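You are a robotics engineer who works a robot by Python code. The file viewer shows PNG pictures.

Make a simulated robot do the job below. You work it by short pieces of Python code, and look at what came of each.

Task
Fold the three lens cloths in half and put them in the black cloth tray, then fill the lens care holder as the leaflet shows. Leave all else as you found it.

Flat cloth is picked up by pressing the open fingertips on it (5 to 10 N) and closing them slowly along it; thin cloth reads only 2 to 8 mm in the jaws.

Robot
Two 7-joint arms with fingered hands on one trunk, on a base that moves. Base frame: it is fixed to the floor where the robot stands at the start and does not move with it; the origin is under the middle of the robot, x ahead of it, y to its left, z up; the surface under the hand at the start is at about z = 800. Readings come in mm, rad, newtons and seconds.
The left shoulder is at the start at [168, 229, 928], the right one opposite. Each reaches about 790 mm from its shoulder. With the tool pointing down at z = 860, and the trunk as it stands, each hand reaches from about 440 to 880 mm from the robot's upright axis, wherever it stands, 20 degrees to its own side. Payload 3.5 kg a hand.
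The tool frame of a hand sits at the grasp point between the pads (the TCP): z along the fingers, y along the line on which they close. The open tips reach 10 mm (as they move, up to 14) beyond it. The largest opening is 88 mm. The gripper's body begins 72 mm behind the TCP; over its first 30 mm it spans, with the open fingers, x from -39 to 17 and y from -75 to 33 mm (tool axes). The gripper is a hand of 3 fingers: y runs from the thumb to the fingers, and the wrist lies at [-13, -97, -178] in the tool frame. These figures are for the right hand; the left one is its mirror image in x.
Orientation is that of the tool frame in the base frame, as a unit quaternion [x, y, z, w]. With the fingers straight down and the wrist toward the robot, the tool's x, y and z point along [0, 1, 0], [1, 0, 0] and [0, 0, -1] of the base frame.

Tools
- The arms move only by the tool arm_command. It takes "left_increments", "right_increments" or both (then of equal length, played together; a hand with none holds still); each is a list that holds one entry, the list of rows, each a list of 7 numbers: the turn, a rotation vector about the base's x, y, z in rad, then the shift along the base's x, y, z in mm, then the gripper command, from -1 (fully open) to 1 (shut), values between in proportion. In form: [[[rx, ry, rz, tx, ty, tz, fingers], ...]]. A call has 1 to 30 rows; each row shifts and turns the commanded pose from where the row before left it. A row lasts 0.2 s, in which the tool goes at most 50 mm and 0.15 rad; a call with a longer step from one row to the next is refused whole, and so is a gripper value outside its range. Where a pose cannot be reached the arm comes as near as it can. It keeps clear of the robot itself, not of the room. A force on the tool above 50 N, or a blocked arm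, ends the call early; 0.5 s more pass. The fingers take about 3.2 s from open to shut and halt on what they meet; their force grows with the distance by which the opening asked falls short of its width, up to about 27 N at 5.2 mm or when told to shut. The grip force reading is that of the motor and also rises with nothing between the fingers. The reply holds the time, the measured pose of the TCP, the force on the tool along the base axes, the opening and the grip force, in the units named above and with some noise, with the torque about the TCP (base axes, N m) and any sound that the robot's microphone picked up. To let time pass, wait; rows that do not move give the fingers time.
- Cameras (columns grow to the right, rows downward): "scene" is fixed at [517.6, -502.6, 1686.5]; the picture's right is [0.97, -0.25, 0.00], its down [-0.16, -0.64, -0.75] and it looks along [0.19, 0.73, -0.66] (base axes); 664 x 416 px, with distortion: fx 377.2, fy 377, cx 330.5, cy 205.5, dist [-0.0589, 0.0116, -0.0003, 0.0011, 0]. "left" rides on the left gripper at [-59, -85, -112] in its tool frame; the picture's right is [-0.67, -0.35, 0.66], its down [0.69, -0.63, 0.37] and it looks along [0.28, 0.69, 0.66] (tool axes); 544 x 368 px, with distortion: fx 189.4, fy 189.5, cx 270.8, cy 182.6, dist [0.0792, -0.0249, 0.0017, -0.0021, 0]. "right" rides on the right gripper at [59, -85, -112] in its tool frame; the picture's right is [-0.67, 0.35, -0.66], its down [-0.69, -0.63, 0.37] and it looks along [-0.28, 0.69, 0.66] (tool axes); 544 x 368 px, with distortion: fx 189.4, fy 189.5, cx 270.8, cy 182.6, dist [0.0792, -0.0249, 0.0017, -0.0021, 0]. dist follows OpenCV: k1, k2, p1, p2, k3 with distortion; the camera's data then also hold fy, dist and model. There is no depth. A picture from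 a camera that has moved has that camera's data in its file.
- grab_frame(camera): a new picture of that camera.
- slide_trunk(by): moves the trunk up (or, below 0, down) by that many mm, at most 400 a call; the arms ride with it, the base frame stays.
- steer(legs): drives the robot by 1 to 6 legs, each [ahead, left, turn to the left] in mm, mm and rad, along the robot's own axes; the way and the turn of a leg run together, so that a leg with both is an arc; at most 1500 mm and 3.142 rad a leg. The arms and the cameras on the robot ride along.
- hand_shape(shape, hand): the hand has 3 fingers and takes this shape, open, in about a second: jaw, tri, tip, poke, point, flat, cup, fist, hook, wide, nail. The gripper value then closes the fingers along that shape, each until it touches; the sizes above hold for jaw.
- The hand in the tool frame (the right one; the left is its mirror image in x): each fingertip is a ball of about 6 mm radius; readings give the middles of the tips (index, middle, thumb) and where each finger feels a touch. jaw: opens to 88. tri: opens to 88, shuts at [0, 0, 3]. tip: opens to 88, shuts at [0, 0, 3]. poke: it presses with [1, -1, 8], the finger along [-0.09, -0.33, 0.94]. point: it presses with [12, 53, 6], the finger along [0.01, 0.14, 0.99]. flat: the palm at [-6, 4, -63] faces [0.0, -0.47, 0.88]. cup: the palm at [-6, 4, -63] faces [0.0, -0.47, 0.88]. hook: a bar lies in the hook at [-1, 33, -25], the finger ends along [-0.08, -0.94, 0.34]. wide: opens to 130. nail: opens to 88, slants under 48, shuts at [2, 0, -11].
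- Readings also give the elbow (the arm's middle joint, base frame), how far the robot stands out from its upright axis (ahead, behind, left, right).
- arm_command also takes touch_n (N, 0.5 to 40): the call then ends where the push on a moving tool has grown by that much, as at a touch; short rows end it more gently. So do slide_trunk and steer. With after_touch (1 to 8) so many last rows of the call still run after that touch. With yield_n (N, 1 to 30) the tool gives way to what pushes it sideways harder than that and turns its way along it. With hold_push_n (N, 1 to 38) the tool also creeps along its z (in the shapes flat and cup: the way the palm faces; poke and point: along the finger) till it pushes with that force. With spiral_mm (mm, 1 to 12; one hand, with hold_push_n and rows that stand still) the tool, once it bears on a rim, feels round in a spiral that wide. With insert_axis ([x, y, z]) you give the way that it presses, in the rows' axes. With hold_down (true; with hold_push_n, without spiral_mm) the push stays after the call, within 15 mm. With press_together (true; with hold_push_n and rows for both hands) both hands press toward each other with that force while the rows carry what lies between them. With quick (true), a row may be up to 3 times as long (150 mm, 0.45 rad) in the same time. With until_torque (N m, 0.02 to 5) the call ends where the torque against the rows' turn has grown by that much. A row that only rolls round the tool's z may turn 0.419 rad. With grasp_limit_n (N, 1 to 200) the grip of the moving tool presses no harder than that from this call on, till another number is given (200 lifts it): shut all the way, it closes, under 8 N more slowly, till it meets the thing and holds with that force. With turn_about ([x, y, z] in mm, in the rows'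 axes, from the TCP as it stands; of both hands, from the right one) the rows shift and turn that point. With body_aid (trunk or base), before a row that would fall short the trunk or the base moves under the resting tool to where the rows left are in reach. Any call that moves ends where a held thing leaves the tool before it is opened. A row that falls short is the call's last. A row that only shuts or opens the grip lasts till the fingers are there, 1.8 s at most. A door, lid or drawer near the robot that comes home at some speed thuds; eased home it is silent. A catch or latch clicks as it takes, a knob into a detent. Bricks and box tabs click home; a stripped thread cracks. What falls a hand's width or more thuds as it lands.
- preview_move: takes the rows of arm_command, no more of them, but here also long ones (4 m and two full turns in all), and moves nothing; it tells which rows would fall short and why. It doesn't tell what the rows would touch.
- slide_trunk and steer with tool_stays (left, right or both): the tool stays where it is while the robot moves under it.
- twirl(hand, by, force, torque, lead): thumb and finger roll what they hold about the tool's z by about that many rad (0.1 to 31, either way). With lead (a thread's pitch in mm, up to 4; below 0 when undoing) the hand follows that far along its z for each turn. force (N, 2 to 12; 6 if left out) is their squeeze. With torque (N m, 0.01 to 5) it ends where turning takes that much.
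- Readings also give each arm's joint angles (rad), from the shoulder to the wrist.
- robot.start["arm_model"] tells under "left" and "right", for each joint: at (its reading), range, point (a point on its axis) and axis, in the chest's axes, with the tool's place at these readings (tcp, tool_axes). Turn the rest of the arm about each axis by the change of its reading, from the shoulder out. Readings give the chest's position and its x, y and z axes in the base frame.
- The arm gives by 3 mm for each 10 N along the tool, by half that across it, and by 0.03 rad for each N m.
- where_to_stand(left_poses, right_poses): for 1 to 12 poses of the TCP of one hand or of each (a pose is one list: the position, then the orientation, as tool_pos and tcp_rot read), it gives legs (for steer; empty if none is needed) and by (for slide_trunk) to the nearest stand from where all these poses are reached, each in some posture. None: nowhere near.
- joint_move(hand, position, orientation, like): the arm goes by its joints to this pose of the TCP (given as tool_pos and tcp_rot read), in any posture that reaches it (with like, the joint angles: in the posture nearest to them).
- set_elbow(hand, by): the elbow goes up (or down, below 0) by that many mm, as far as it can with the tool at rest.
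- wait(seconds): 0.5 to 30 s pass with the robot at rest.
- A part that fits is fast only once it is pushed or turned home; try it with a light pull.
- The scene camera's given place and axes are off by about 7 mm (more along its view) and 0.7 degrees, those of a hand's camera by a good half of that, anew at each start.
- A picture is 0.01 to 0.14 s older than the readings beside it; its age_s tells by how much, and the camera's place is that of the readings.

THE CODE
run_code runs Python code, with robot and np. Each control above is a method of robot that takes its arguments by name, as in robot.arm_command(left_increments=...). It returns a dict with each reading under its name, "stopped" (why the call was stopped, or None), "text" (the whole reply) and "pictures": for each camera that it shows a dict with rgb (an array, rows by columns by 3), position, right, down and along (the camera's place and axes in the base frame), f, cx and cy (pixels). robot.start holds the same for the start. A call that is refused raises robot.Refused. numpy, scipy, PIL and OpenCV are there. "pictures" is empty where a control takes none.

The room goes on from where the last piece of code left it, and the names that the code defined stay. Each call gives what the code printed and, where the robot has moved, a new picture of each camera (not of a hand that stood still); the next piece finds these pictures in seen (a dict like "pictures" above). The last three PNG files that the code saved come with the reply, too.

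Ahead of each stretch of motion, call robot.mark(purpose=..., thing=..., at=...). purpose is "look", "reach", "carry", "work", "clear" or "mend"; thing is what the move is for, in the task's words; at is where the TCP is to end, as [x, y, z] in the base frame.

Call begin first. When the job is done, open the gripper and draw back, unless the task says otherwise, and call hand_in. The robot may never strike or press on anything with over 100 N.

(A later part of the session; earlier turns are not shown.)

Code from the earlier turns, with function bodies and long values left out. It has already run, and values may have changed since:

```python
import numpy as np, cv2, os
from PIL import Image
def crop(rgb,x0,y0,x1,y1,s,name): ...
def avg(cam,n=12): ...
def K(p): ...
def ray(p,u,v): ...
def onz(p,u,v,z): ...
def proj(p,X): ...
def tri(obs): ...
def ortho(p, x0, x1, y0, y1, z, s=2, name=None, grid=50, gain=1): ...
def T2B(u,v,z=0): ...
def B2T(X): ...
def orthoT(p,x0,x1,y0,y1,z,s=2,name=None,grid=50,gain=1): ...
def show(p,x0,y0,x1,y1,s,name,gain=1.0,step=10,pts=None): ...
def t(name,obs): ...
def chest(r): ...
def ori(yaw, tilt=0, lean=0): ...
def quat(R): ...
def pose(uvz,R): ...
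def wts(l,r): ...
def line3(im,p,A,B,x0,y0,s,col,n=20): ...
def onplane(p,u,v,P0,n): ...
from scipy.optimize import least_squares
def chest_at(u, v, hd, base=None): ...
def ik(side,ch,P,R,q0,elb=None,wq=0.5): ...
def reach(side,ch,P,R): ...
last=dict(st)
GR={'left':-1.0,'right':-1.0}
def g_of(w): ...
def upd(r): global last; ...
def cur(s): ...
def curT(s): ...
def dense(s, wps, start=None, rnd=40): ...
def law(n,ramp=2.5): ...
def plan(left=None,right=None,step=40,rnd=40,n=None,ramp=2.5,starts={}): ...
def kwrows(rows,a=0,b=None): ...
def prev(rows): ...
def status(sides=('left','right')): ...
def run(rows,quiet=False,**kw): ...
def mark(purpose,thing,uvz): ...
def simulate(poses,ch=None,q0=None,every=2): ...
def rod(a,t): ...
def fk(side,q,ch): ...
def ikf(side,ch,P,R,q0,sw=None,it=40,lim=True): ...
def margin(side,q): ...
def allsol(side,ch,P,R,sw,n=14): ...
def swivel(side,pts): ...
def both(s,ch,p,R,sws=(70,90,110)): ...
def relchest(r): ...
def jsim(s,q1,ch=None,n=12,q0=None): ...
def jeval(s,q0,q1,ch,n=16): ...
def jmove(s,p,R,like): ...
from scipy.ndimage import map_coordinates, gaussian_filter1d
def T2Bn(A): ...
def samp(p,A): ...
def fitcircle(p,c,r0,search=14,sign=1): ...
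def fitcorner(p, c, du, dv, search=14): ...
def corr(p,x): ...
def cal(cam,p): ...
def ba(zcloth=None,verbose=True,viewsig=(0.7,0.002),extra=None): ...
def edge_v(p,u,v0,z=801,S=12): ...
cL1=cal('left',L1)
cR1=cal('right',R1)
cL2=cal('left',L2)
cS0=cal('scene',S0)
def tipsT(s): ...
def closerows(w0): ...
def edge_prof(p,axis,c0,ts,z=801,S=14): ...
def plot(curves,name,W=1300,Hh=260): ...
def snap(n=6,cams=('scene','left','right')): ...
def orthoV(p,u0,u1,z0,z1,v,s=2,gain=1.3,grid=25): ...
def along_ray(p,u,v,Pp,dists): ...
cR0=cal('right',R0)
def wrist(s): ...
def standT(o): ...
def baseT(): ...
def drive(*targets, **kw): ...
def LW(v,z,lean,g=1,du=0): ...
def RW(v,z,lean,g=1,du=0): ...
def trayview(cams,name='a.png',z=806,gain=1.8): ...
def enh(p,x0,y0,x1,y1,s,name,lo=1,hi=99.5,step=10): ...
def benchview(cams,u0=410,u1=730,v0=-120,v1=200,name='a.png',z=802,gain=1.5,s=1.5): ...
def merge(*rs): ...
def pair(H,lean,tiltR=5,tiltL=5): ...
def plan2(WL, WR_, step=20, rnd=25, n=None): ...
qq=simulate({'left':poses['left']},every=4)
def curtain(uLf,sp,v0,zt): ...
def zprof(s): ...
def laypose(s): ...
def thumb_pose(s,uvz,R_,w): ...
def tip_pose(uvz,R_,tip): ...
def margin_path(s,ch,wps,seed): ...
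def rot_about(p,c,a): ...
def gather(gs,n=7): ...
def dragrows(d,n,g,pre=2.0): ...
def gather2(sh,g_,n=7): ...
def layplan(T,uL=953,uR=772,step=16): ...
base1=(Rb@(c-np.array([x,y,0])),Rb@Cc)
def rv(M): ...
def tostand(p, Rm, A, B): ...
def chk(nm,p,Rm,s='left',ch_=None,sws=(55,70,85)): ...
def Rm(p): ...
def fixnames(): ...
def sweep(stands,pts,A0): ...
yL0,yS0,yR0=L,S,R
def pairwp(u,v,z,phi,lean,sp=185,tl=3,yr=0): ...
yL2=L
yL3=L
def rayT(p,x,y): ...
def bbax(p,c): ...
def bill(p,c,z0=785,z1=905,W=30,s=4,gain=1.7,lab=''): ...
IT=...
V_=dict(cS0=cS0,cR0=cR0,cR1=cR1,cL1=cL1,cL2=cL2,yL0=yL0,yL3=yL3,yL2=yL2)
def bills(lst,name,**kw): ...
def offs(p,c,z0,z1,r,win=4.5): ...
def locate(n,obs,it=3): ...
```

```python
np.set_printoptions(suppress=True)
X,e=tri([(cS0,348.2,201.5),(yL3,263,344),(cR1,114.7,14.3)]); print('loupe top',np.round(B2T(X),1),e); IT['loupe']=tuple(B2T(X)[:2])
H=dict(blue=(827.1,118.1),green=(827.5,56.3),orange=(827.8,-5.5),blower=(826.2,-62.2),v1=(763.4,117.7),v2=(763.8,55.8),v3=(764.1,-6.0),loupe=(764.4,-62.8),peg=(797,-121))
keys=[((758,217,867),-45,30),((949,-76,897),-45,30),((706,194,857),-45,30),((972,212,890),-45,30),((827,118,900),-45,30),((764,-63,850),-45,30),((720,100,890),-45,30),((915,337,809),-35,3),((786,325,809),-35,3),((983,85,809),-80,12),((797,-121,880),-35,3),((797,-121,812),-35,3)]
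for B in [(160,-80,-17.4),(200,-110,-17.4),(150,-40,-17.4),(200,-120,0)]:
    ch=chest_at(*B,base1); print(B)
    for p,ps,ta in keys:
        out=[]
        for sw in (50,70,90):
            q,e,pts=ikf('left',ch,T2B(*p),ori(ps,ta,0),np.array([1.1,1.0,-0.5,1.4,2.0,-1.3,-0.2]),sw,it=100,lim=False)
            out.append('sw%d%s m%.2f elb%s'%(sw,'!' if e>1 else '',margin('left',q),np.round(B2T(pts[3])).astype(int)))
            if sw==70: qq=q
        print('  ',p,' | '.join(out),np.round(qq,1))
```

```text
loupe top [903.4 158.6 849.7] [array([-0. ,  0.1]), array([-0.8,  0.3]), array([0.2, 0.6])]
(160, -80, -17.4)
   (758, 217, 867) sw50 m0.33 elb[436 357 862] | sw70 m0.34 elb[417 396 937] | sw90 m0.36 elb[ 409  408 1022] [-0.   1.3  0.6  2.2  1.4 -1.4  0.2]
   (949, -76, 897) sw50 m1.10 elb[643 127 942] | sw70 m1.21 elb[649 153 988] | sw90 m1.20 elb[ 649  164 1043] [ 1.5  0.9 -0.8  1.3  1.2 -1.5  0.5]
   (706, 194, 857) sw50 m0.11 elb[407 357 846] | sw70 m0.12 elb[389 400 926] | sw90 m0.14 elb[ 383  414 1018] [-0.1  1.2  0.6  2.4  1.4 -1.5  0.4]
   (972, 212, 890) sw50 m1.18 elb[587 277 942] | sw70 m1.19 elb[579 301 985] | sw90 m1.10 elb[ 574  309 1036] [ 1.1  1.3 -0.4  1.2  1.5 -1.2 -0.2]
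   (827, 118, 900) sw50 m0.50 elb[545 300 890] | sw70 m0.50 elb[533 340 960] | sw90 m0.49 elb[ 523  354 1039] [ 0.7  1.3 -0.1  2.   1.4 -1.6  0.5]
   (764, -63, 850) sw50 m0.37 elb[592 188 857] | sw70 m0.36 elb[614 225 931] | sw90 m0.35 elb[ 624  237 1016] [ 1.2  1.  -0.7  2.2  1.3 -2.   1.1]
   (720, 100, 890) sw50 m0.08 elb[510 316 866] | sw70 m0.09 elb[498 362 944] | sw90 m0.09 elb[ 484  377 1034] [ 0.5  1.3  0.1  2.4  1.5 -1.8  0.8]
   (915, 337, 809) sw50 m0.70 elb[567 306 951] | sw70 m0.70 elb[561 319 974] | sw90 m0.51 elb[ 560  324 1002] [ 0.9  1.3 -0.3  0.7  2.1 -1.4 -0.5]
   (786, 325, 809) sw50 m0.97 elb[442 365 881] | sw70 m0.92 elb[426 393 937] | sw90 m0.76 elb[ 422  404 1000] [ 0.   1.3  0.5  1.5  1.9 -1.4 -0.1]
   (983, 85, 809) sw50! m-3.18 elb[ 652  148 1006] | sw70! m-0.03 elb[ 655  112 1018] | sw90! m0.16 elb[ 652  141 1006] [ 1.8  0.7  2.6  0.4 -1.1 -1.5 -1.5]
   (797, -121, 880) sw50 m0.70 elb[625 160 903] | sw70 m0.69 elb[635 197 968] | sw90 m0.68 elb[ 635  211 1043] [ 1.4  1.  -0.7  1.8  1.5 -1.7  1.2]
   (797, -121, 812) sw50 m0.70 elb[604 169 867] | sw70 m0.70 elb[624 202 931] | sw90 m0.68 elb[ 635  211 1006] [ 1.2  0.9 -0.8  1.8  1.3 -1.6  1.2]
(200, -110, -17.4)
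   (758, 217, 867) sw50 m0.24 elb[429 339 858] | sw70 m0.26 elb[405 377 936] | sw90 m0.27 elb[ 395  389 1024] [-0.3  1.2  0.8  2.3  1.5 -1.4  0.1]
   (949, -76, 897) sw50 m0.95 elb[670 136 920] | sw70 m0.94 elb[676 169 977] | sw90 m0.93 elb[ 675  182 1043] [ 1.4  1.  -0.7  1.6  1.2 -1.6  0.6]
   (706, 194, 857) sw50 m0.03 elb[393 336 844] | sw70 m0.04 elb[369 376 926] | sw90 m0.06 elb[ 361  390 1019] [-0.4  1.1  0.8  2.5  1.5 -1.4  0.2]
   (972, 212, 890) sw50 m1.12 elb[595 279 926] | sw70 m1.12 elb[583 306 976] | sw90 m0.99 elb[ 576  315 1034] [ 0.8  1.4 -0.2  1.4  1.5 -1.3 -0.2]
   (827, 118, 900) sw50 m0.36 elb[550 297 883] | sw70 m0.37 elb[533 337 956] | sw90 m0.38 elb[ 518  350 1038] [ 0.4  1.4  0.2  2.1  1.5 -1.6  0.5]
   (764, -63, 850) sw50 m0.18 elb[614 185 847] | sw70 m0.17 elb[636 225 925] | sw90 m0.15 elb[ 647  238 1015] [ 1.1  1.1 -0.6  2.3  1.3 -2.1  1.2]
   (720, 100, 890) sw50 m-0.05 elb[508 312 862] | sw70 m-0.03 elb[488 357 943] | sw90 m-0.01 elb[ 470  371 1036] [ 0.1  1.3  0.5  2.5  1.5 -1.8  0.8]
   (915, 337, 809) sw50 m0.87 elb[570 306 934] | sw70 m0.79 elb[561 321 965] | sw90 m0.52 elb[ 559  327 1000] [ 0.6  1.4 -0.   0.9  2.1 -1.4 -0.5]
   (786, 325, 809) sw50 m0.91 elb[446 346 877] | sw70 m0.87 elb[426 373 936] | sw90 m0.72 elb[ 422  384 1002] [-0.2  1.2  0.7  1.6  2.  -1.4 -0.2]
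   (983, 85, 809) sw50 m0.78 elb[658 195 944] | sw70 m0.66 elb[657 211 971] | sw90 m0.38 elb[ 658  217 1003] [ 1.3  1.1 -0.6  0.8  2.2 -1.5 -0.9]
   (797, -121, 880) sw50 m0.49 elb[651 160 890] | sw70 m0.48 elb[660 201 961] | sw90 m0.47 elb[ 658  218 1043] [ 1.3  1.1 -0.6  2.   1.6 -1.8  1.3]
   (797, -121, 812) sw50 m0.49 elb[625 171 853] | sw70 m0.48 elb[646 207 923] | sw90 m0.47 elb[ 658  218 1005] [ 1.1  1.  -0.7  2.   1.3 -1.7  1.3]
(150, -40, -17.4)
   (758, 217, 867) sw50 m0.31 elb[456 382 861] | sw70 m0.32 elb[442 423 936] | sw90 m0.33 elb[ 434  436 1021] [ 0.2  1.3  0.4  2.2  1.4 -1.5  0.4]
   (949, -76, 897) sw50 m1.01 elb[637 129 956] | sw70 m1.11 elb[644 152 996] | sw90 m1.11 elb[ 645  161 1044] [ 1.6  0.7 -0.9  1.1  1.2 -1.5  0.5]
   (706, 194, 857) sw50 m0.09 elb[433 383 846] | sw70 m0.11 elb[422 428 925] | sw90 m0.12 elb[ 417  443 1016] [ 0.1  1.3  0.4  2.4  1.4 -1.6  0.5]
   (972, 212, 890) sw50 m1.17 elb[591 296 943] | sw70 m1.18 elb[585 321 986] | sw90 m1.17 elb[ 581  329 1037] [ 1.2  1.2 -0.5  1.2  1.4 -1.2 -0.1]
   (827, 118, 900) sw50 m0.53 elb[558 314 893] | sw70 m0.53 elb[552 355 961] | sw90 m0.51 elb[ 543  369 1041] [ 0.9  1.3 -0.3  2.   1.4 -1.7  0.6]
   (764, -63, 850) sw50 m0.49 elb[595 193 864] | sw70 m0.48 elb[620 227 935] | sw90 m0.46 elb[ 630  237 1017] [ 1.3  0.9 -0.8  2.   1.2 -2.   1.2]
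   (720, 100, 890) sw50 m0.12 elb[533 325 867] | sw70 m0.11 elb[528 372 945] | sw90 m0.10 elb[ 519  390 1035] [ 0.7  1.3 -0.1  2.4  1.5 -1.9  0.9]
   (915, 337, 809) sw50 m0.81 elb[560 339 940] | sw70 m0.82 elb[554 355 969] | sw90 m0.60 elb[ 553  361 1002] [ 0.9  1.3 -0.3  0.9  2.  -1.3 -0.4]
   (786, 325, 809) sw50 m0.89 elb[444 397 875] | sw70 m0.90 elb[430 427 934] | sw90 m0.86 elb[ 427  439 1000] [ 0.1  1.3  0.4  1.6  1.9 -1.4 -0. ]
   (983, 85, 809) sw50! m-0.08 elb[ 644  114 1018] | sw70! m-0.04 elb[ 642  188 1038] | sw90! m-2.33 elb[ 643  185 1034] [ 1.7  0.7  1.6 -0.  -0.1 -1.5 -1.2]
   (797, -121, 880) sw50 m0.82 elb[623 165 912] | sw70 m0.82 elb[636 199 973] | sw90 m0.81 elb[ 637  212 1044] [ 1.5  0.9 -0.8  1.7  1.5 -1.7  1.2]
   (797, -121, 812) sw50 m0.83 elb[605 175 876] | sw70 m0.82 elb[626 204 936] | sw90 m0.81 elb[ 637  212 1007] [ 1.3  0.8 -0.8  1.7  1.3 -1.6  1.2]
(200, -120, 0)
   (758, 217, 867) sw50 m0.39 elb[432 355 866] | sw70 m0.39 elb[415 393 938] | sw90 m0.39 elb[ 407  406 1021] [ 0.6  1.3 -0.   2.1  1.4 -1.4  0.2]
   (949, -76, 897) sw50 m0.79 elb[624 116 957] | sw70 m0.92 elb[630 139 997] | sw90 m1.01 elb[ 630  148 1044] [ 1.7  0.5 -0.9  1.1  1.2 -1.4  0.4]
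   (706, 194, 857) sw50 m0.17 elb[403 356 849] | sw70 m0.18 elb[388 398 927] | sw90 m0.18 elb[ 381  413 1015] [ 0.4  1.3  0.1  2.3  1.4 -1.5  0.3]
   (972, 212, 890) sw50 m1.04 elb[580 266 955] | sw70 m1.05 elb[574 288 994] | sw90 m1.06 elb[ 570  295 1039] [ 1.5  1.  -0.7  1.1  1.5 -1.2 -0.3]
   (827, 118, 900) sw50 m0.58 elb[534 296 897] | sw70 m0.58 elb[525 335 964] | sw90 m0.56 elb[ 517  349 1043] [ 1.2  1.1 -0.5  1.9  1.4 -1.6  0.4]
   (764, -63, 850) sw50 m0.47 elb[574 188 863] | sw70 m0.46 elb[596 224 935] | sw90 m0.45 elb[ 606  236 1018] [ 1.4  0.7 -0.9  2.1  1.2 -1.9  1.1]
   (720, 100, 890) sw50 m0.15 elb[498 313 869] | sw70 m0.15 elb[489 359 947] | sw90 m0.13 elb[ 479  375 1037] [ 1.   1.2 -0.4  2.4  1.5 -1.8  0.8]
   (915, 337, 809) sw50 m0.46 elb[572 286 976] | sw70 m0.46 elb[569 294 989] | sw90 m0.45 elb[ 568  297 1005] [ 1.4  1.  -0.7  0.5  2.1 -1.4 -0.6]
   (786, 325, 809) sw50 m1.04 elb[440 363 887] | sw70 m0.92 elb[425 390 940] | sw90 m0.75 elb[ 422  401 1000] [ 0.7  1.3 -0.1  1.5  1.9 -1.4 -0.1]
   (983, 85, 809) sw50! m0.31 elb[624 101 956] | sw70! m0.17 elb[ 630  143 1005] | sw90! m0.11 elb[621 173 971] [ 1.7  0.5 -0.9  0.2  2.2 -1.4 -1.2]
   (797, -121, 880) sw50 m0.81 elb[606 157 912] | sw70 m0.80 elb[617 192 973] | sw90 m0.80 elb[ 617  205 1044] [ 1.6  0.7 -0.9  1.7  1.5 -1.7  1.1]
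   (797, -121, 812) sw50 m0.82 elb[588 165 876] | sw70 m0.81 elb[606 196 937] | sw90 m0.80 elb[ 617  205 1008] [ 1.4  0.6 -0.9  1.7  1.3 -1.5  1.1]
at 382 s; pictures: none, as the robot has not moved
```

```python
print(last['left_fingertips'])
G45=ori(-45,30,0); g=g_of(42)
WL=[((953,-300,876),ori(-88,13,0),GR['left']),((835,-190,902),G45,g)]
WR_=[((770,-312,882),ori(90,3,24),GR['right']),((700,-470,905),ori(85,3,22),GR['right'])]
rows,poses=plan2(WL,WR_,step=30,rnd=18)
o=prev(rows); simulate(poses,every=2)
```

```text
[[-5.5, 20.3, 3.8], [8.0, 20.9, 4.0], [-0.1, -21.9, 3.1]]
preview: 10 rows every row is in reach
left fingertips at the last pose, as now bent (base frame): [[870.0, 55.0, 897.0], [876.0, 66.0, 904.0], [834.0, 79.0, 900.0]]
right fingertips at the last pose, as now bent (base frame): [[798.0, -221.0, 909.0], [812.0, -219.0, 910.0], [812.0, -259.0, 894.0]]
left 0 tcp [ 955. -303.  850.] err 0.0 elb [750. -21. 963.] wr [ 932. -231. 1038.] [ 1.48  0.71 -0.7   1.2   1.81 -1.62 -0.17]
left 2 tcp [ 943. -291.  878.] err 0.0 elb [744.  20. 956.] wr [ 903. -199. 1054.] [ 1.39  0.82 -0.62  1.44  1.75 -1.52 -0.07]
left 4 tcp [ 907. -258.  886.] err 0.0 elb [733.  64. 958.] wr [ 833. -185. 1060.] [ 1.32  0.96 -0.64  1.8   1.56 -1.58  0.38]
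left 6 tcp [ 872. -224.  894.] err 0.0 elb [725.  91. 973.] wr [ 769. -178. 1063.] [ 1.31  1.07 -0.69  2.07  1.47 -1.77  0.82]
left 8 tcp [ 841. -195.  901.] err 0.0 elb [723. 103. 995.] wr [ 720. -177. 1063.] [ 1.37  1.14 -0.78  2.25  1.5  -2.01  1.23]
left 9 tcp [ 835. -190.  902.] err 0.0 elb [ 722.  104. 1000.] wr [ 711. -177. 1062.] [ 1.39  1.15 -0.8   2.28  1.52 -2.07  1.31]
right 0 tcp [ 772. -305.  852.] err 0.0 elb [ 557. -647.  941.] wr [ 779. -468.  972.] [ 1.45  0.66 -0.97  1.52 -1.34  1.14  1.79]
right 2 tcp [ 764. -325.  884.] err 0.0 elb [ 550. -665.  961.] wr [ 769. -486. 1008.] [ 1.48  0.74 -0.94  1.59 -1.33  1.18  1.84]
right 4 tcp [ 743. -373.  891.] err 0.0 elb [ 517. -702.  967.] wr [ 744. -532. 1017.] [ 1.42  0.9  -0.89  1.7  -1.3   1.2   1.83]
right 6 tcp [ 722. -421.  898.] err 0.0 elb [ 481. -733.  975.] wr [ 718. -579. 1025.] [ 1.36  1.05 -0.83  1.78 -1.25  1.24  1.79]
right 8 tcp [ 703. -462.  904.] err 0.0 elb [ 447. -753.  984.] wr [ 696. -619. 1033.] [ 1.29  1.17 -0.77  1.82 -1.2   1.29  1.72]
right 9 tcp [ 700. -470.  905.] err 0.0 elb [ 441. -757.  986.] wr [ 692. -626. 1034.] [ 1.28  1.19 -0.76  1.83 -1.19  1.3   1.71]
at 382 s; pictures: scene
```

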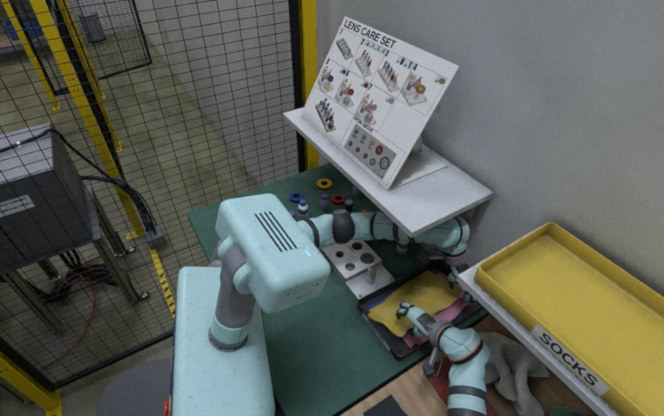

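```python
OB={'blue':[759.6,216.2,16.3,875],'green':[949,-76.2,16.3,875],'orange':[902,70.6,16.3,875],'blower':[941.7,0.5,21,885],'vA':[705.6,193.7,12.2,863],'vB':[842,216.4,12.2,863],'vC':[972,212,12.2,863],'loupe':[903.4,158.6,16,851],'peg':[797,-121,9,866],
    'ryellow':[915,337,27,811],'rblue':[786,325,23,811],'rred':[912,232,21,811],'rsilver':[983,85,18,812]}
def spheres(w):
    t_=w/2+6; m=w/4+22
    return [((-5.5,t_,3.5),6.5,'tip'),((8,t_,3.5),6.5,'tip'),((0,-t_,3),6.5,'tip'),((-7,m,-22),10,'fing'),((11,m,-22),10,'fing'),((-7,30,-55),14,'kn'),((12,30,-55),14,'kn'),((0,-m,-22),10,'th'),((0,-38,-55),20,'thb'),
            ((11,5,-87),30,'body'),((11,-20,-87),30,'body'),((11,-47,-87),30,'body'),((13,-65,-130),44,'body'),((13,-97,-178),48,'wrist'),((-62,-93,-120),22,'cam'),((-35,-85,-125),14,'cam')]
def dcyl(P,c):
    dr=np.hypot(P[0]-c[0],P[1]-c[1])-c[2]; dz=P[2]-c[3]
    return np.hypot(max(dr,0),max(dz,0)) if (dr>0 or dz>0) else max(dr,dz)
def dbox(P,lo,hi):
    d=np.maximum(np.array(lo)-P,P-np.array(hi)); return np.linalg.norm(np.maximum(d,0)) if d.max()>0 else d.max()
BX={'shelf':((768,-264,1119),(1030,336,1140)),'wall':((1018,-900,0),(1100,900,2000)),'holder':((731,-92,700),(860,150,825.4)),'fence':((-900,485,0),(1100,600,2000)),'tray':((713,-361,700),(1013,-168,830))}
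def clearance(pp,w,skip=(),held=None,thr=22):
    res={}
    for i,(p,r_) in enumerate(pp):
        for c,rad,nm in spheres(w):
            P=B2T(p+r_@np.array(c,float))
            for k,o in OB.items():
                if k in skip: continue
                d=dcyl(P,o)-rad
                if d<res.get(k,(1e9,))[0]: res[k]=(round(d),nm,i)
            for k,(lo,hi) in BX.items():
                d=dbox(P,lo,hi)-rad
                if d<res.get(k,(1e9,))[0]: res[k]=(round(d),nm,i)
        if held:
            P=B2T(p)+np.array([held[2],held[3],-held[1]]) if len(held)>2 else B2T(p)-[0,0,held[1]]
            for k,o in OB.items():
                if k in skip or P[2]>o[3]+6: continue
                d=np.hypot(P[0]-o[0],P[1]-o[1])-o[2]-held[0]
                if d<res.get('held-'+k,(1e9,))[0]: res['held-'+k]=(round(d),round(P[2]),i)
    print('clear:',{k:v for k,v in res.items() if v[0]<thr})
G45=ori(-45,34,0)
WL=[((952,-299,872),ori(-88,15,0),GR['left']),((835,-190,898),G45,g)]
rows,poses=plan2(WL,WR_,step=30,rnd=18)
o=prev(rows); clearance(poses['left'],40)
if 'every row' in o['text']:
    mark('clear','yellow lens cloth',(835,-190,898))
    r=run(rows)
    S,L,R=snap(6); hL0=L
    trayview([S,L],'a.png',z=818,gain=1.4)
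```

```text
preview: 10 rows every row is in reach
left fingertips at the last pose, as now bent (base frame): [[871.0, 55.0, 893.0], [876.0, 66.0, 901.0], [834.0, 79.0, 896.0]]
right fingertips at the last pose, as now bent (base frame): [[798.0, -221.0, 909.0], [812.0, -219.0, 910.0], [812.0, -259.0, 894.0]]
clear: {'shelf': (16, 'wrist', 6), 'tray': (4, 'tip', 0)}
   >> left joints allow a turn about the tool's z of: [2.269, -0.524] | right joints allow a turn about the tool's z of: [0.698, -5.236] | stops so far: 1
t 385.1 stopped None base [ 268. -221.] -17.4 chest [386.5, -132.5, 1024.0]
  left [ 834.6 -189.8  898.9] F [ 2.1 -0.4 -2.3] w 41.0 gf 0.0 elbow [ 725.  100. 1009.] q [ 1.44  1.16 -0.88  2.31  1.5  -2.11  1.36]
  right [ 699.2 -470.4  904.6] F [-0.8  0.4 -0.6] w 30.5 gf 0.1 elbow [ 436. -758.  990.] q [ 1.28  1.21 -0.77  1.85 -1.18  1.28  1.72]
at 385 s; pictures: scene, right, left, a.png
```

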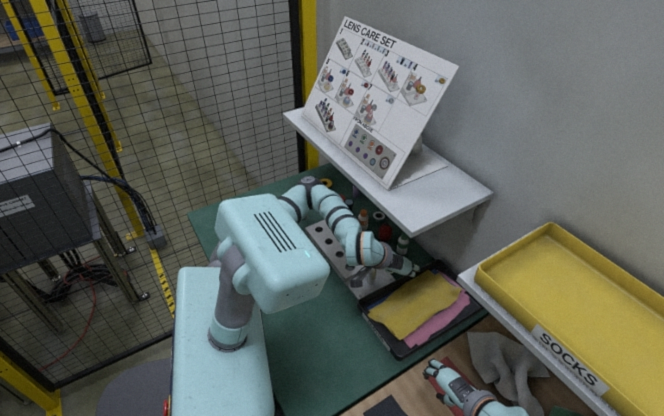

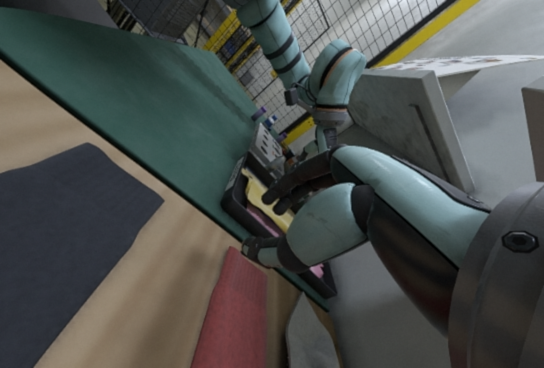

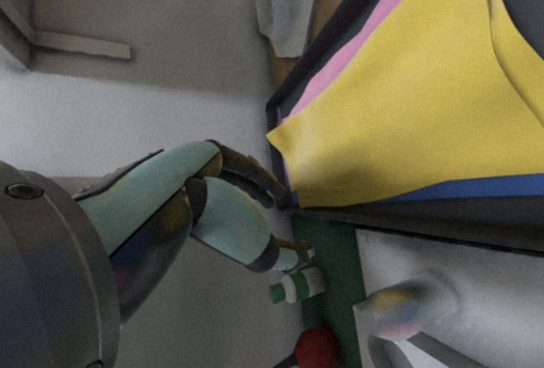

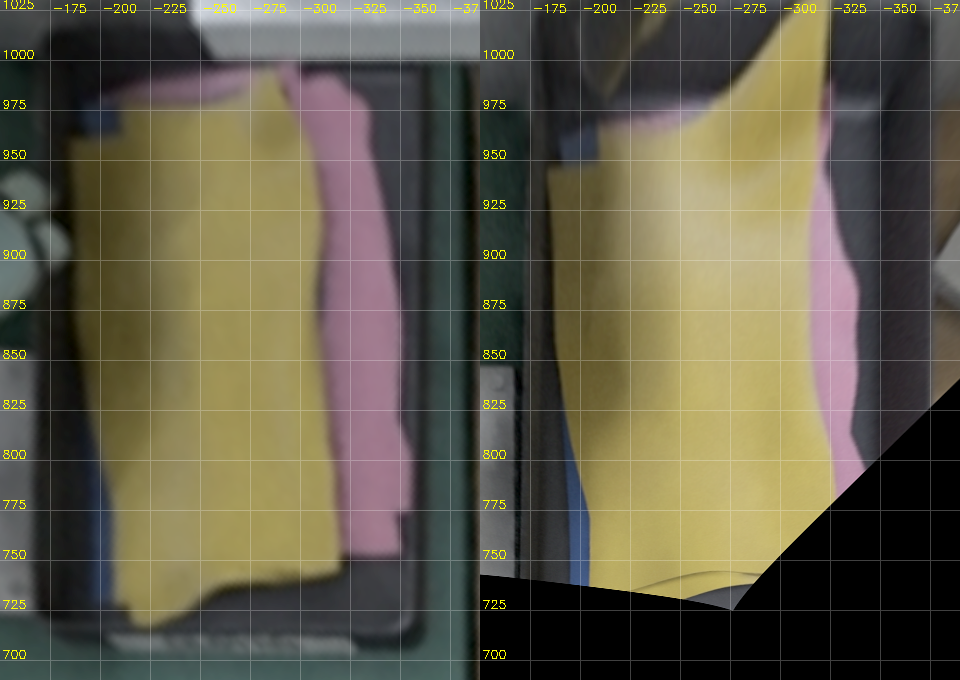

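```python
FD=lambda ps: np.array([np.cos(np.radians(ps+90)),np.sin(np.radians(ps+90)),0.])   # 'forward' of the left hand
YD=lambda ps: np.array([np.cos(np.radians(ps)),np.sin(np.radians(ps)),0.])
def tcp_for(c,z,ps,ta,fy=0.6):
    f=1.0*np.cos(np.radians(ta))+3.5*np.sin(np.radians(ta))
    P=np.array([c[0],c[1],z])-f*FD(ps)-fy*YD(ps); return tuple(P)
G45=ori(-45,32,0)
pg=tcp_for(IT['blue'],869,-45,32); print(pg)
mark('reach','blue bottle',pg)
drive((162,-88,-17.4))
rows,poses=plan(left=[((735,110,904),G45,g),((pg[0]-4,pg[1]-4,900),G45,g),(pg,G45,g)],step=36,rnd=22)
o=prev(rows); clearance(poses['left'],42); simulate(poses,every=3)
```

```text
(np.float64(757.2705274835873), np.float64(214.71484815531096), np.float64(869.0))
legs [[-141.19   94.96   -0.  ]] took 2.0 ['stops so far: 1']
t 387.1 stopped None base [158. -90.] -17.6 chest [245.1, -38.5, 1023.9]
  left [728.2 -61.4 898.5] F [ 1.2  0.9 -0.5] w 41.0 gf 0.1 elbow [ 619.  229. 1009.] q [ 1.44  1.16 -0.88  2.31  1.5  -2.11  1.36]
  right [ 591.4 -341.   904.3] F [-0.7  0.  -1.9] w 30.5 gf 0.0 elbow [ 326. -626.  990.] q [ 1.28  1.21 -0.77  1.85 -1.18  1.28  1.72]
preview: 11 rows every row is in reach
left fingertips at the last pose, as now bent (base frame): [[681.0, 416.0, 864.0], [687.0, 427.0, 871.0], [635.0, 445.0, 866.0]]
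clear: {'blue': (4, 'tip', 10)}
left 0 tcp [729. -51. 899.] err 0.0 elb [ 614.  240. 1007.] wr [ 598.  -43. 1054.] [ 1.4   1.19 -0.86  2.31  1.47 -2.06  1.31]
left 3 tcp [732.  41. 902.] err 0.0 elb [ 539.  329. 1055.] wr [ 603.   49. 1058.] [ 1.19  1.6  -0.72  2.41  1.4  -1.61  1.04]
left 6 tcp [741. 141. 903.] err 0.0 elb [ 435.  361. 1141.] wr [ 613.  151. 1060.] [ 1.17  2.08 -0.93  2.37  1.28 -0.93  0.7 ]
left 9 tcp [756. 213. 880.] err 0.0 elb [ 407.  360. 1159.] wr [ 628.  223. 1037.] [ 1.11  2.2  -1.12  2.23  1.18 -0.56  0.46]
left 10 tcp [757. 215. 869.] err 0.0 elb [ 412.  362. 1154.] wr [ 630.  224. 1027.] [ 1.11  2.18 -1.15  2.23  1.11 -0.55  0.51]
at 387 s; pictures: scene, right, left
```

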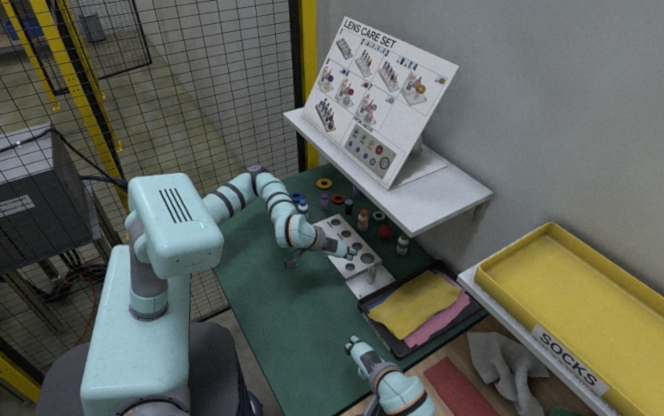

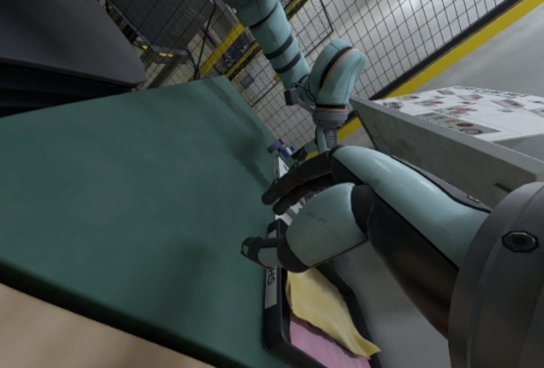

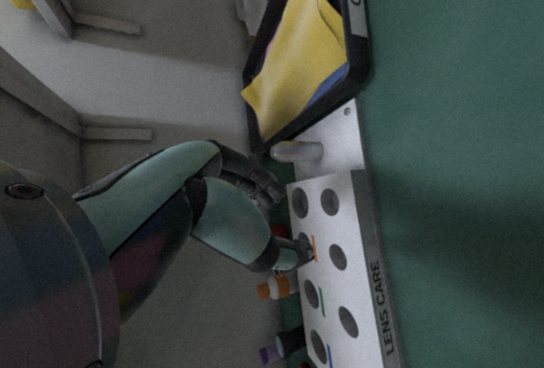

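```python
hL1=snap(8,('left',))[0]
def armclear(poses,s='left',thr=30):
    ch=chest(last); q=np.array(last[s+'_joint angles']); res={}; 
    for i,(p,r_) in enumerate(poses[s]):
        q,e,pts=ik(s,ch,p,r_,q)
        if e>2: print('ik err',i,round(e,1))
        for f,rad in [(0,54),(0.25,46),(0.5,45),(0.75,45)]:
            P=B2T(pts[3]+f*(pts[5]-pts[3]))
            for k,o in OB.items():
                d=dcyl(P,o)-rad
                if d<res.get(k,(1e9,))[0]: res[k]=(round(d),f,i)
            for k,(lo,hi) in BX.items():
                d=dbox(P,lo,hi)-rad
                if d<res.get(k,(1e9,))[0]: res[k]=(round(d),f,i)
    print('arm:',{k:v for k,v in res.items() if v[0]<thr},'end elbow',np.round(B2T(pts[3])),'q',np.round(q,2))
armclear(poses)
r=run(rows); print(np.round(tipsT('left'),1), last['left_fingertips'])
S,L=snap(8,('scene','left'))
show(L,200,120,400,320,5,'a.png',1.5)
bills([('blue',L),('blue',S)],'b.png')
```

```text
arm: {} end elbow [ 413.  357. 1161.] q [ 1.    2.19 -1.06  2.22  1.08 -0.52  0.54]
   >> left joints allow a turn about the tool's z of: [0.0, -1.571] | stops so far: 1
t 389.7 stopped None base [158. -90.] -17.6 chest [244.3, -37.5, 1024.0]
  left [757.5 215.3 869.1] F [1.3 0.3 0. ] w 41.0 gf 0.2 elbow [ 412.  350. 1175.] q [ 0.88  2.24 -0.96  2.24  1.02 -0.47  0.62]
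[[775.5 193.6 864. ]
 [783.4 202.8 871.4]
 [738.9 235.3 866.1]] [[-5.1, 28.0, 2.9], [9.1, 27.2, 3.1], [-0.5, -27.3, 3.1]]
at 390 s; pictures: scene, left, a.png, b.png
```

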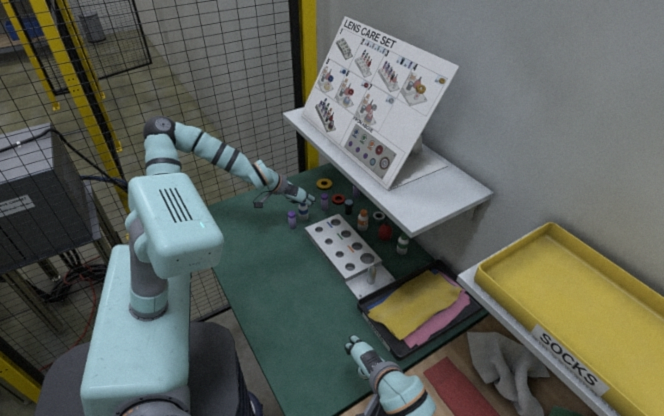

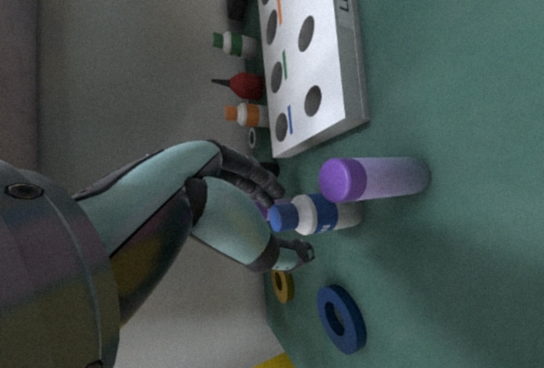

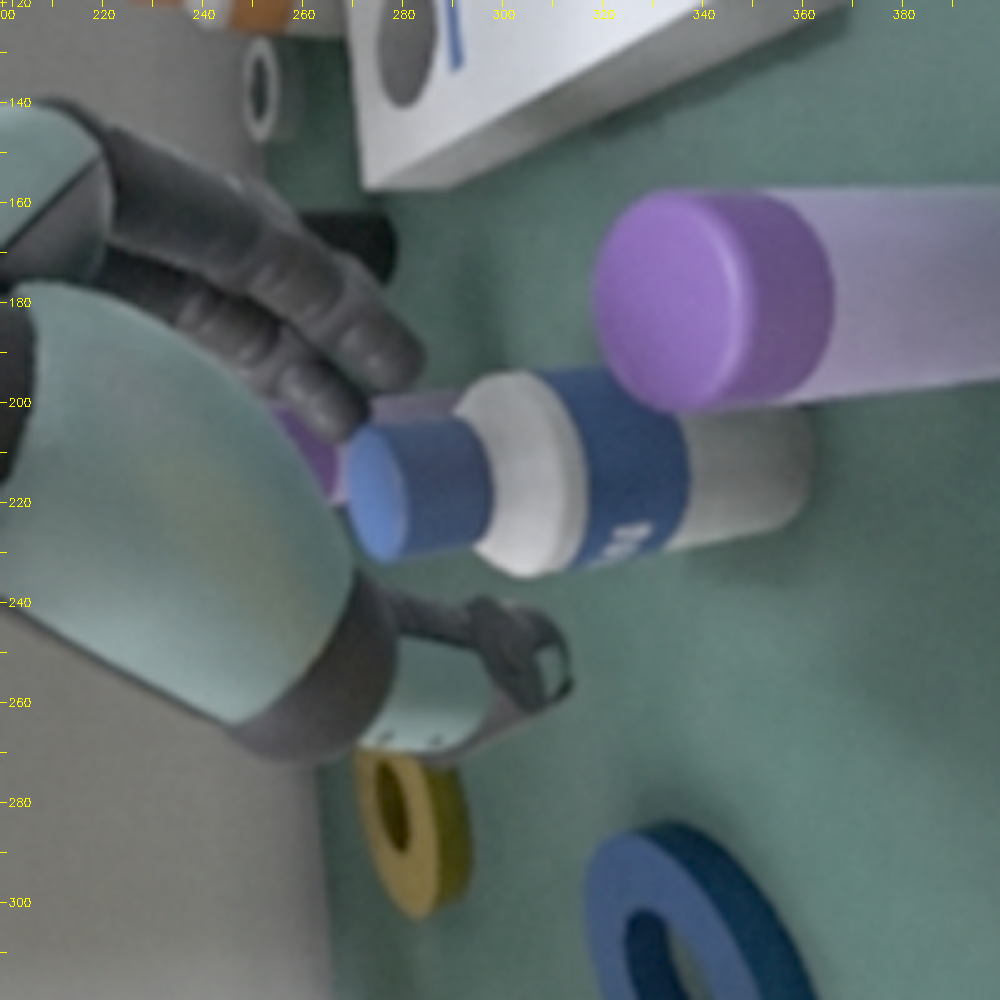

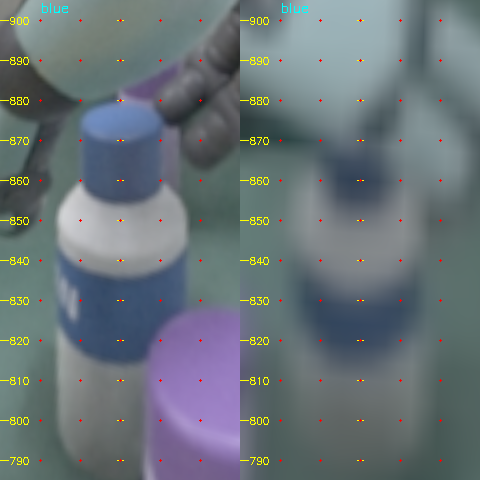

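```python
hL2=L
r=run({'left':[[0,0,0,0,0,0,1.0]]},grasp_limit_n=12); print(np.round(tipsT('left'),1), last['left_fingertips'])
print(last['text'])
S,L=snap(8,('scene','left'))
show(L,200,120,400,320,5,'a.png',1.5)
bills([('blue',hL2),('blue',L),('blue',S)],'b.png')
```

```text
>> left joints allow a turn about the tool's z of: [0.0, -1.571] | stops so far: 1
t 391.6 stopped None base [158. -90.] -17.6 chest [244.2, -37.7, 1024.0]
  left [757.3 214.7 869.3] F [ 1.3  0.3 -0.3] w 14.8 gf 9.3 elbow [ 412.  350. 1175.] q [ 0.88  2.23 -0.96  2.24  1.02 -0.48  0.62]
[[763.8 203.6 863.9]
 [773.7 211.3 871.4]
 [748.5 223.8 867.5]] [[-5.7, 12.4, 2.8], [8.8, 14.0, 3.1], [-0.7, -12.7, 1.6]]
t: 391.6
left_tool_pos: [659.2, 430.2, 869.3]
left_tcp_rot: [0.821, 0.5, 0.236, -0.142]
left_ft_force: [1.1, 0.7, -0.3]
left_mean force: [1.16, 0.65, -0.17]
left_moment: [0.05, -0.03, 0.08]
left_grip_width: 14.8
left_finger_force: 9.3
left_shape: jaw
left_fingertips: [[-5.7, 12.4, 2.8], [8.8, 14.0, 3.1], [-0.7, -12.7, 1.6]]
left_touch: [[-4.0, 10.4, 4.7], [8.0, 10.5, 2.2], [1.6, -9.1, 3.0]]
left_joint angles: [0.88, 2.234, -0.962, 2.236, 1.025, -0.476, 0.616]
left_elbow: [289.0, 457.0, 1175.0]
right_tool_pos: [665.6, -149.0, 904.8]
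right_tcp_rot: [-0.105, 0.976, 0.191, 0.004]
right_ft_force: [-0.2, -0.2, -1.3]
right_mean force: [-0.18, -0.21, -1.3]
right_moment: [0.15, -0.04, -0.07]
right_grip_width: 30.5
right_finger_force: 0.0
right_shape: jaw
right_fingertips: [[4.6, 20.8, 4.3], [-10.1, 21.2, 3.2], [0.2, -22.0, 3.0]]
right_joint angles: [1.283, 1.208, -0.768, 1.845, -1.182, 1.285, 1.723]
right_elbow: [499.0, -501.0, 990.0]
left joints allow a turn about the tool's z of: [0.0, -1.571]
trunk travel left (down, up): [-113.0, 342.0]
robot x, y, heading: [178.0, -39.1, -0.006]
stands out: [580.0, 260.0, 570.0, 530.0]
chest position: [244.2, -37.7, 1024.0]
chest axes: [[0.9522, -0.0025, -0.3055], [0.0025, 1.0, -0.0005], [0.3055, -0.0003, 0.9522]]
stops so far: 1
at 392 s; pictures: scene, left, a.png, b.png
```

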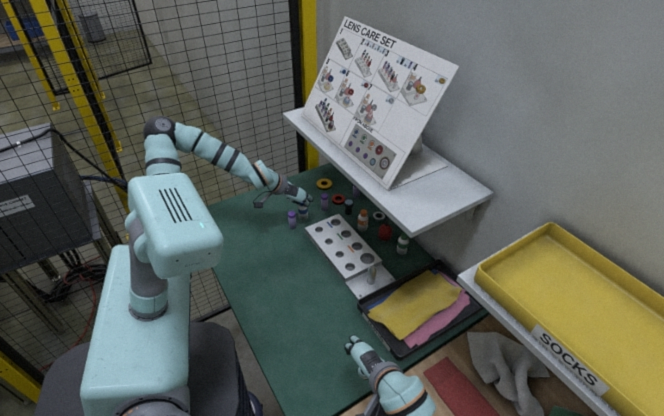

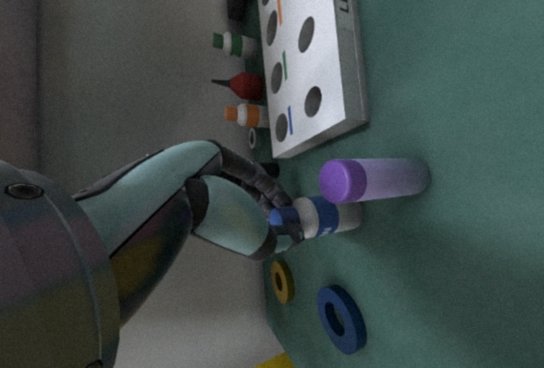

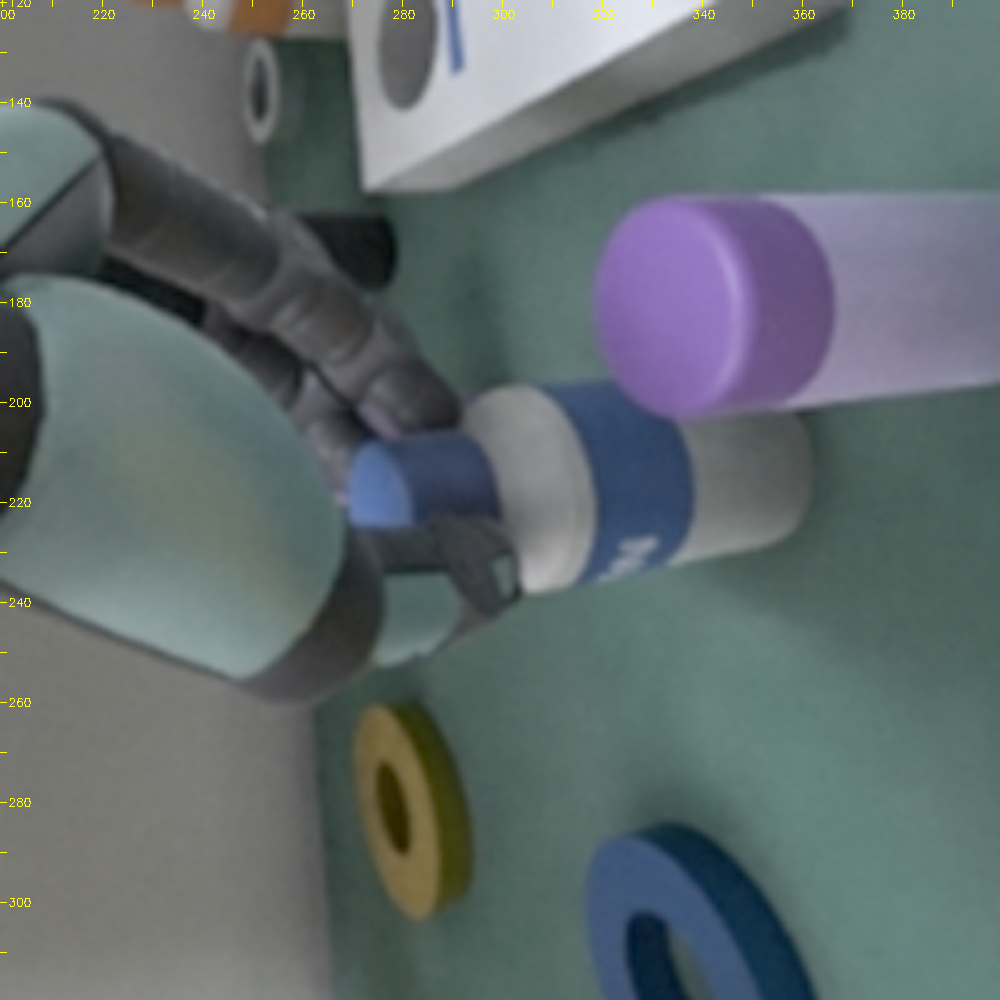

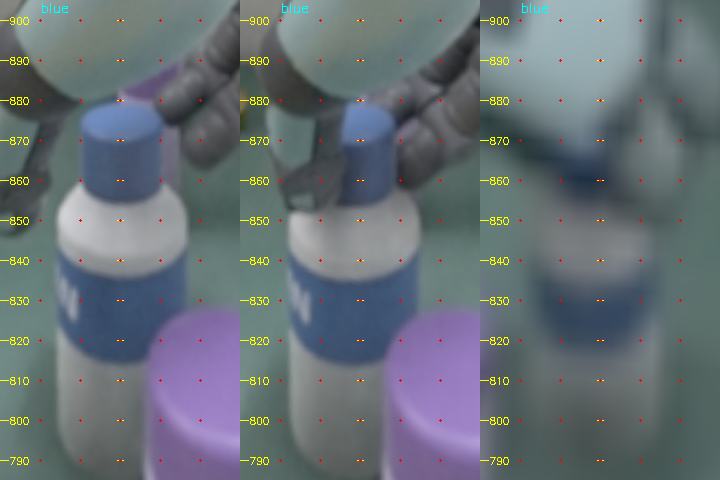

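```python
from scipy.ndimage import map_coordinates, gaussian_filter1d
def imgf(p): return np.asarray(p.get('f32',p['rgb']),np.float32)
def edgepeak(p,uv,nn,S_=4.0):
    im=imgf(p); ss=np.arange(-S_-2,S_+2.01,0.25); tt=np.stack([-nn[:,1],nn[:,0]],1); I=0
    for k in (-0.8,0,0.8):
        X=uv[:,None]+ss[None,:,None]*nn[:,None]+k*tt[:,None]
        I=I+np.stack([map_coordinates(im[...,c],[X[...,1],X[...,0]],order=1,mode='nearest') for c in range(3)],-1)/3
    G=np.linalg.norm(gaussian_filter1d(I,2.5,axis=1,order=1,mode='nearest'),axis=2)*4; G[:,np.abs(ss)>S_]=0
    k=G.argmax(1); gm=G.max(1); near=np.abs(ss[None]-ss[k][:,None])<1.6
    W=np.clip(G-0.55*gm[:,None],0,None)*near; off=(W*ss).sum(1)/(W.sum(1)+1e-9)
    ok=(uv[:,0]>3)&(uv[:,1]>3)&(uv[:,0]<im.shape[1]-4)&(uv[:,1]<im.shape[0]-4)&(np.abs(ss[k])<S_-0.2)
    return off,gm*ok
def modelpts(p,x,M,z0):
    # x: u,v of the foot, tilt du/dz, dv/dz ; M: list of ('side',r,za,zb) / ('arc',r,z,a0,a1) heights above the foot
    a=np.array([x[2],x[3],1.]); a/=np.linalg.norm(a); o=B2T(p['position']); F=np.array([x[0],x[1],z0]); P=[];T_=[];idx=[]
    d=o-F; d-=a*(d@a); D=np.linalg.norm(d); d/=D; e=np.cross(a,d)
    for j,m in enumerate(M):
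        if m[0]=='side':
            th=np.arccos(m[1]/D)
            for sg in (m[4] if len(m)>4 else (-1,1)):
                for z in np.linspace(m[2],m[3],9): P.append(F+a*z+m[1]*(np.cos(th)*d+sg*np.sin(th)*e)); T_.append(a); idx.append(j)
        else:
            for th in np.radians(np.linspace(m[3],m[4],13)):
                P.append(F+a*m[2]+m[1]*(np.cos(th)*d+np.sin(th)*e)); T_.append(-np.sin(th)*d+np.cos(th)*e); idx.append(j)
    P=np.array(P); uv=proj(p,T2Bn(P)); t2=proj(p,T2Bn(P+0.2*np.array(T_)))-uv; t2/=np.linalg.norm(t2,axis=1,keepdims=True)+1e-9
    return uv,np.stack([t2[:,1],-t2[:,0]],1),np.array(idx)
def fititem(views,x0,z0,prior=(5,5,.05,.05),S0=4,verbose=True,freez=False):
    x=np.r_[np.array(x0,float),0.]; xp=x.copy(); pr=np.r_[prior,2.0 if freez else 0.01]
    for it in range(4):
        obs=[]
        for p,M,w in views:
            uv,nn,idx=modelpts(p,x,M,z0+x[4]); off,gm=edgepeak(p,uv,nn,S0 if it==0 else 2.5); obs.append((uv+off[:,None]*nn,nn,w*np.clip(gm/4,0,1)*(gm>1.0),idx))
        def f(y): return np.concatenate([((modelpts(p,y,M,z0+y[4])[0]-o[0])*o[1]).sum(1)*o[2] for (p,M,w),o in zip(views,obs)]+[(y-xp)/pr*0.5])
        s=least_squares(f,x,loss='cauchy',f_scale=0.5,x_scale=[1,1,.02,.02,1]); x=s.x
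    if verbose:
        k=0; out=[]
        for (p,M,w),o in zip(views,obs):
            r_=s.fun[k:k+len(o[0])]; k+=len(o[0])
            out.append([(round(float(np.median((r_/(o[2]+1e-6))[(o[3]==j)&(o[2]>0)])),2) if ((o[3]==j)&(o[2]>0)).any() else None,int(((o[3]==j)&(o[2]>0)&(np.abs(r_)<0.6)).sum())) for j in range(len(M))])
        print('foot',np.round(x[:2],2),'tilt deg',np.round(np.degrees(x[2:4]),1),'dz',round(x[4],2),out)
    return x
def overlay(p,x,M,z0,name,pad=25,s=7,gain=1.6,extra=None):
    uv=modelpts(p,x,M,z0+(x[4] if len(x)>4 else 0))[0]
    x0,y0=np.maximum(uv.min(0)-pad,0).astype(int); x1,y1=np.minimum(uv.max(0)+pad,[p['rgb'].shape[1],p['rgb'].shape[0]]).astype(int)
    im=show(p,x0,y0,x1,y1,s,None,gain,pts=extra)
    for a,b in uv: cv2.circle(im,(int(round((a-x0+.5)*s)),int(round((b-y0+.5)*s))),2,(0,255,0),-1)
    if name: Image.fromarray(im).save(name)
    return im
def holes(p,names=None,verbose=True):
    out={}
    for n in names or [k for k in H if k!='peg']:
        r0={'blower':21,'loupe':14.2}.get(n,12.3 if n[0]=='v' else 16.2); c=np.array([*H[n],825.4]); uv=proj(p,T2B(*c))[0]
        if not (8<uv[0]<p['rgb'].shape[1]-8 and 8<uv[1]<p['rgb'].shape[0]-8): continue
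        try: o=fitcircle(p,c,r0,search=0)
        except Exception: o=None
        if o is not None:
            out[n]=o
            if verbose: print('  hole',n,'off',np.round(o[0][:2]-c[:2],2),'r',round(o[1],2),'good',round(o[2],2))
    return out
MB=[('side',16.1,8,46),('arc',16.1,27.8,-65,65),('arc',16.1,47.1,-65,65),('arc',15.3,1.0,-60,60)]
x=fititem([(yL0,MB,1)],(759.6,216.2,0,0),800,prior=(5,5,.001,.001))
x=fititem([(hL2,MB,1)],(759.6,216.2,0,0),800,prior=(5,5,.001,.001)); im1=overlay(hL2,x,MB,800,'a.png')
x=fititem([(L,MB,1)],(758.6,217.2,0,0),800); overlay(L,x,MB,800,'b.png')
for nm,p in (('hL1',hL1),('hL2',hL2),('S',S)): print(nm); _=holes(p)
```

```text
foot [759.8  216.32] tilt deg [ 0. -0.] dz 0.0 [[(-0.01, 11), (-0.0, 13), (-0.1, 13), (0.82, 4)]]
foot [760.36 215.76] tilt deg [0. 0.] dz 0.0 [[(0.02, 8), (0.13, 9), (-0.08, 13), (0.11, 12)]]
foot [760.92 217.8 ] tilt deg [-1.6 -0.1] dz -0.0 [[(0.09, 10), (0.13, 9), (0.0, 13), (-0.02, 8)]]
hL1
  hole blue off [-1.79 -2.82] r 16.25 good 0.81
  hole green off [-1.73 -2.4 ] r 16.34 good 0.98
  hole orange off [-1.07  1.37] r 19.7 good 0.31
  hole blower off [-1.57 -2.27] r 21.35 good 1.0
  hole v2 off [-1.7  -2.15] r 12.61 good 1.0
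  hole v3 off [-1.39 -1.95] r 12.6 good 1.0
  hole loupe off [-1.39 -1.96] r 14.67 good 1.0
hL2
  hole blue off [ 0.67 -1.02] r 16.47 good 0.96
  hole green off [ 0.62 -0.92] r 16.46 good 0.92
  hole orange off [ 0.87 -0.91] r 16.41 good 0.92
  hole v1 off [ 0.6  -0.96] r 12.66 good 1.0
  hole v2 off [ 0.73 -0.86] r 12.68 good 1.0
S
  hole blue off [0.2  0.34] r 15.8 good 0.9
  hole green off [-0.07 -0.14] r 15.96 good 0.88
  hole orange off [ 0.12 -0.24] r 16.05 good 0.92
  hole blower off [ 0.13 -0.11] r 21.37 good 0.98
  hole v1 off [-0.14 -0.06] r 12.24 good 0.9
  hole v2 off [-0.45  0.29] r 11.83 good 1.0
  hole v3 off [0.14 0.05] r 11.93 good 1.0
  hole loupe off [-0.13 -0.11] r 14.3 good 0.98
at 392 s; pictures: a.png, b.png
```

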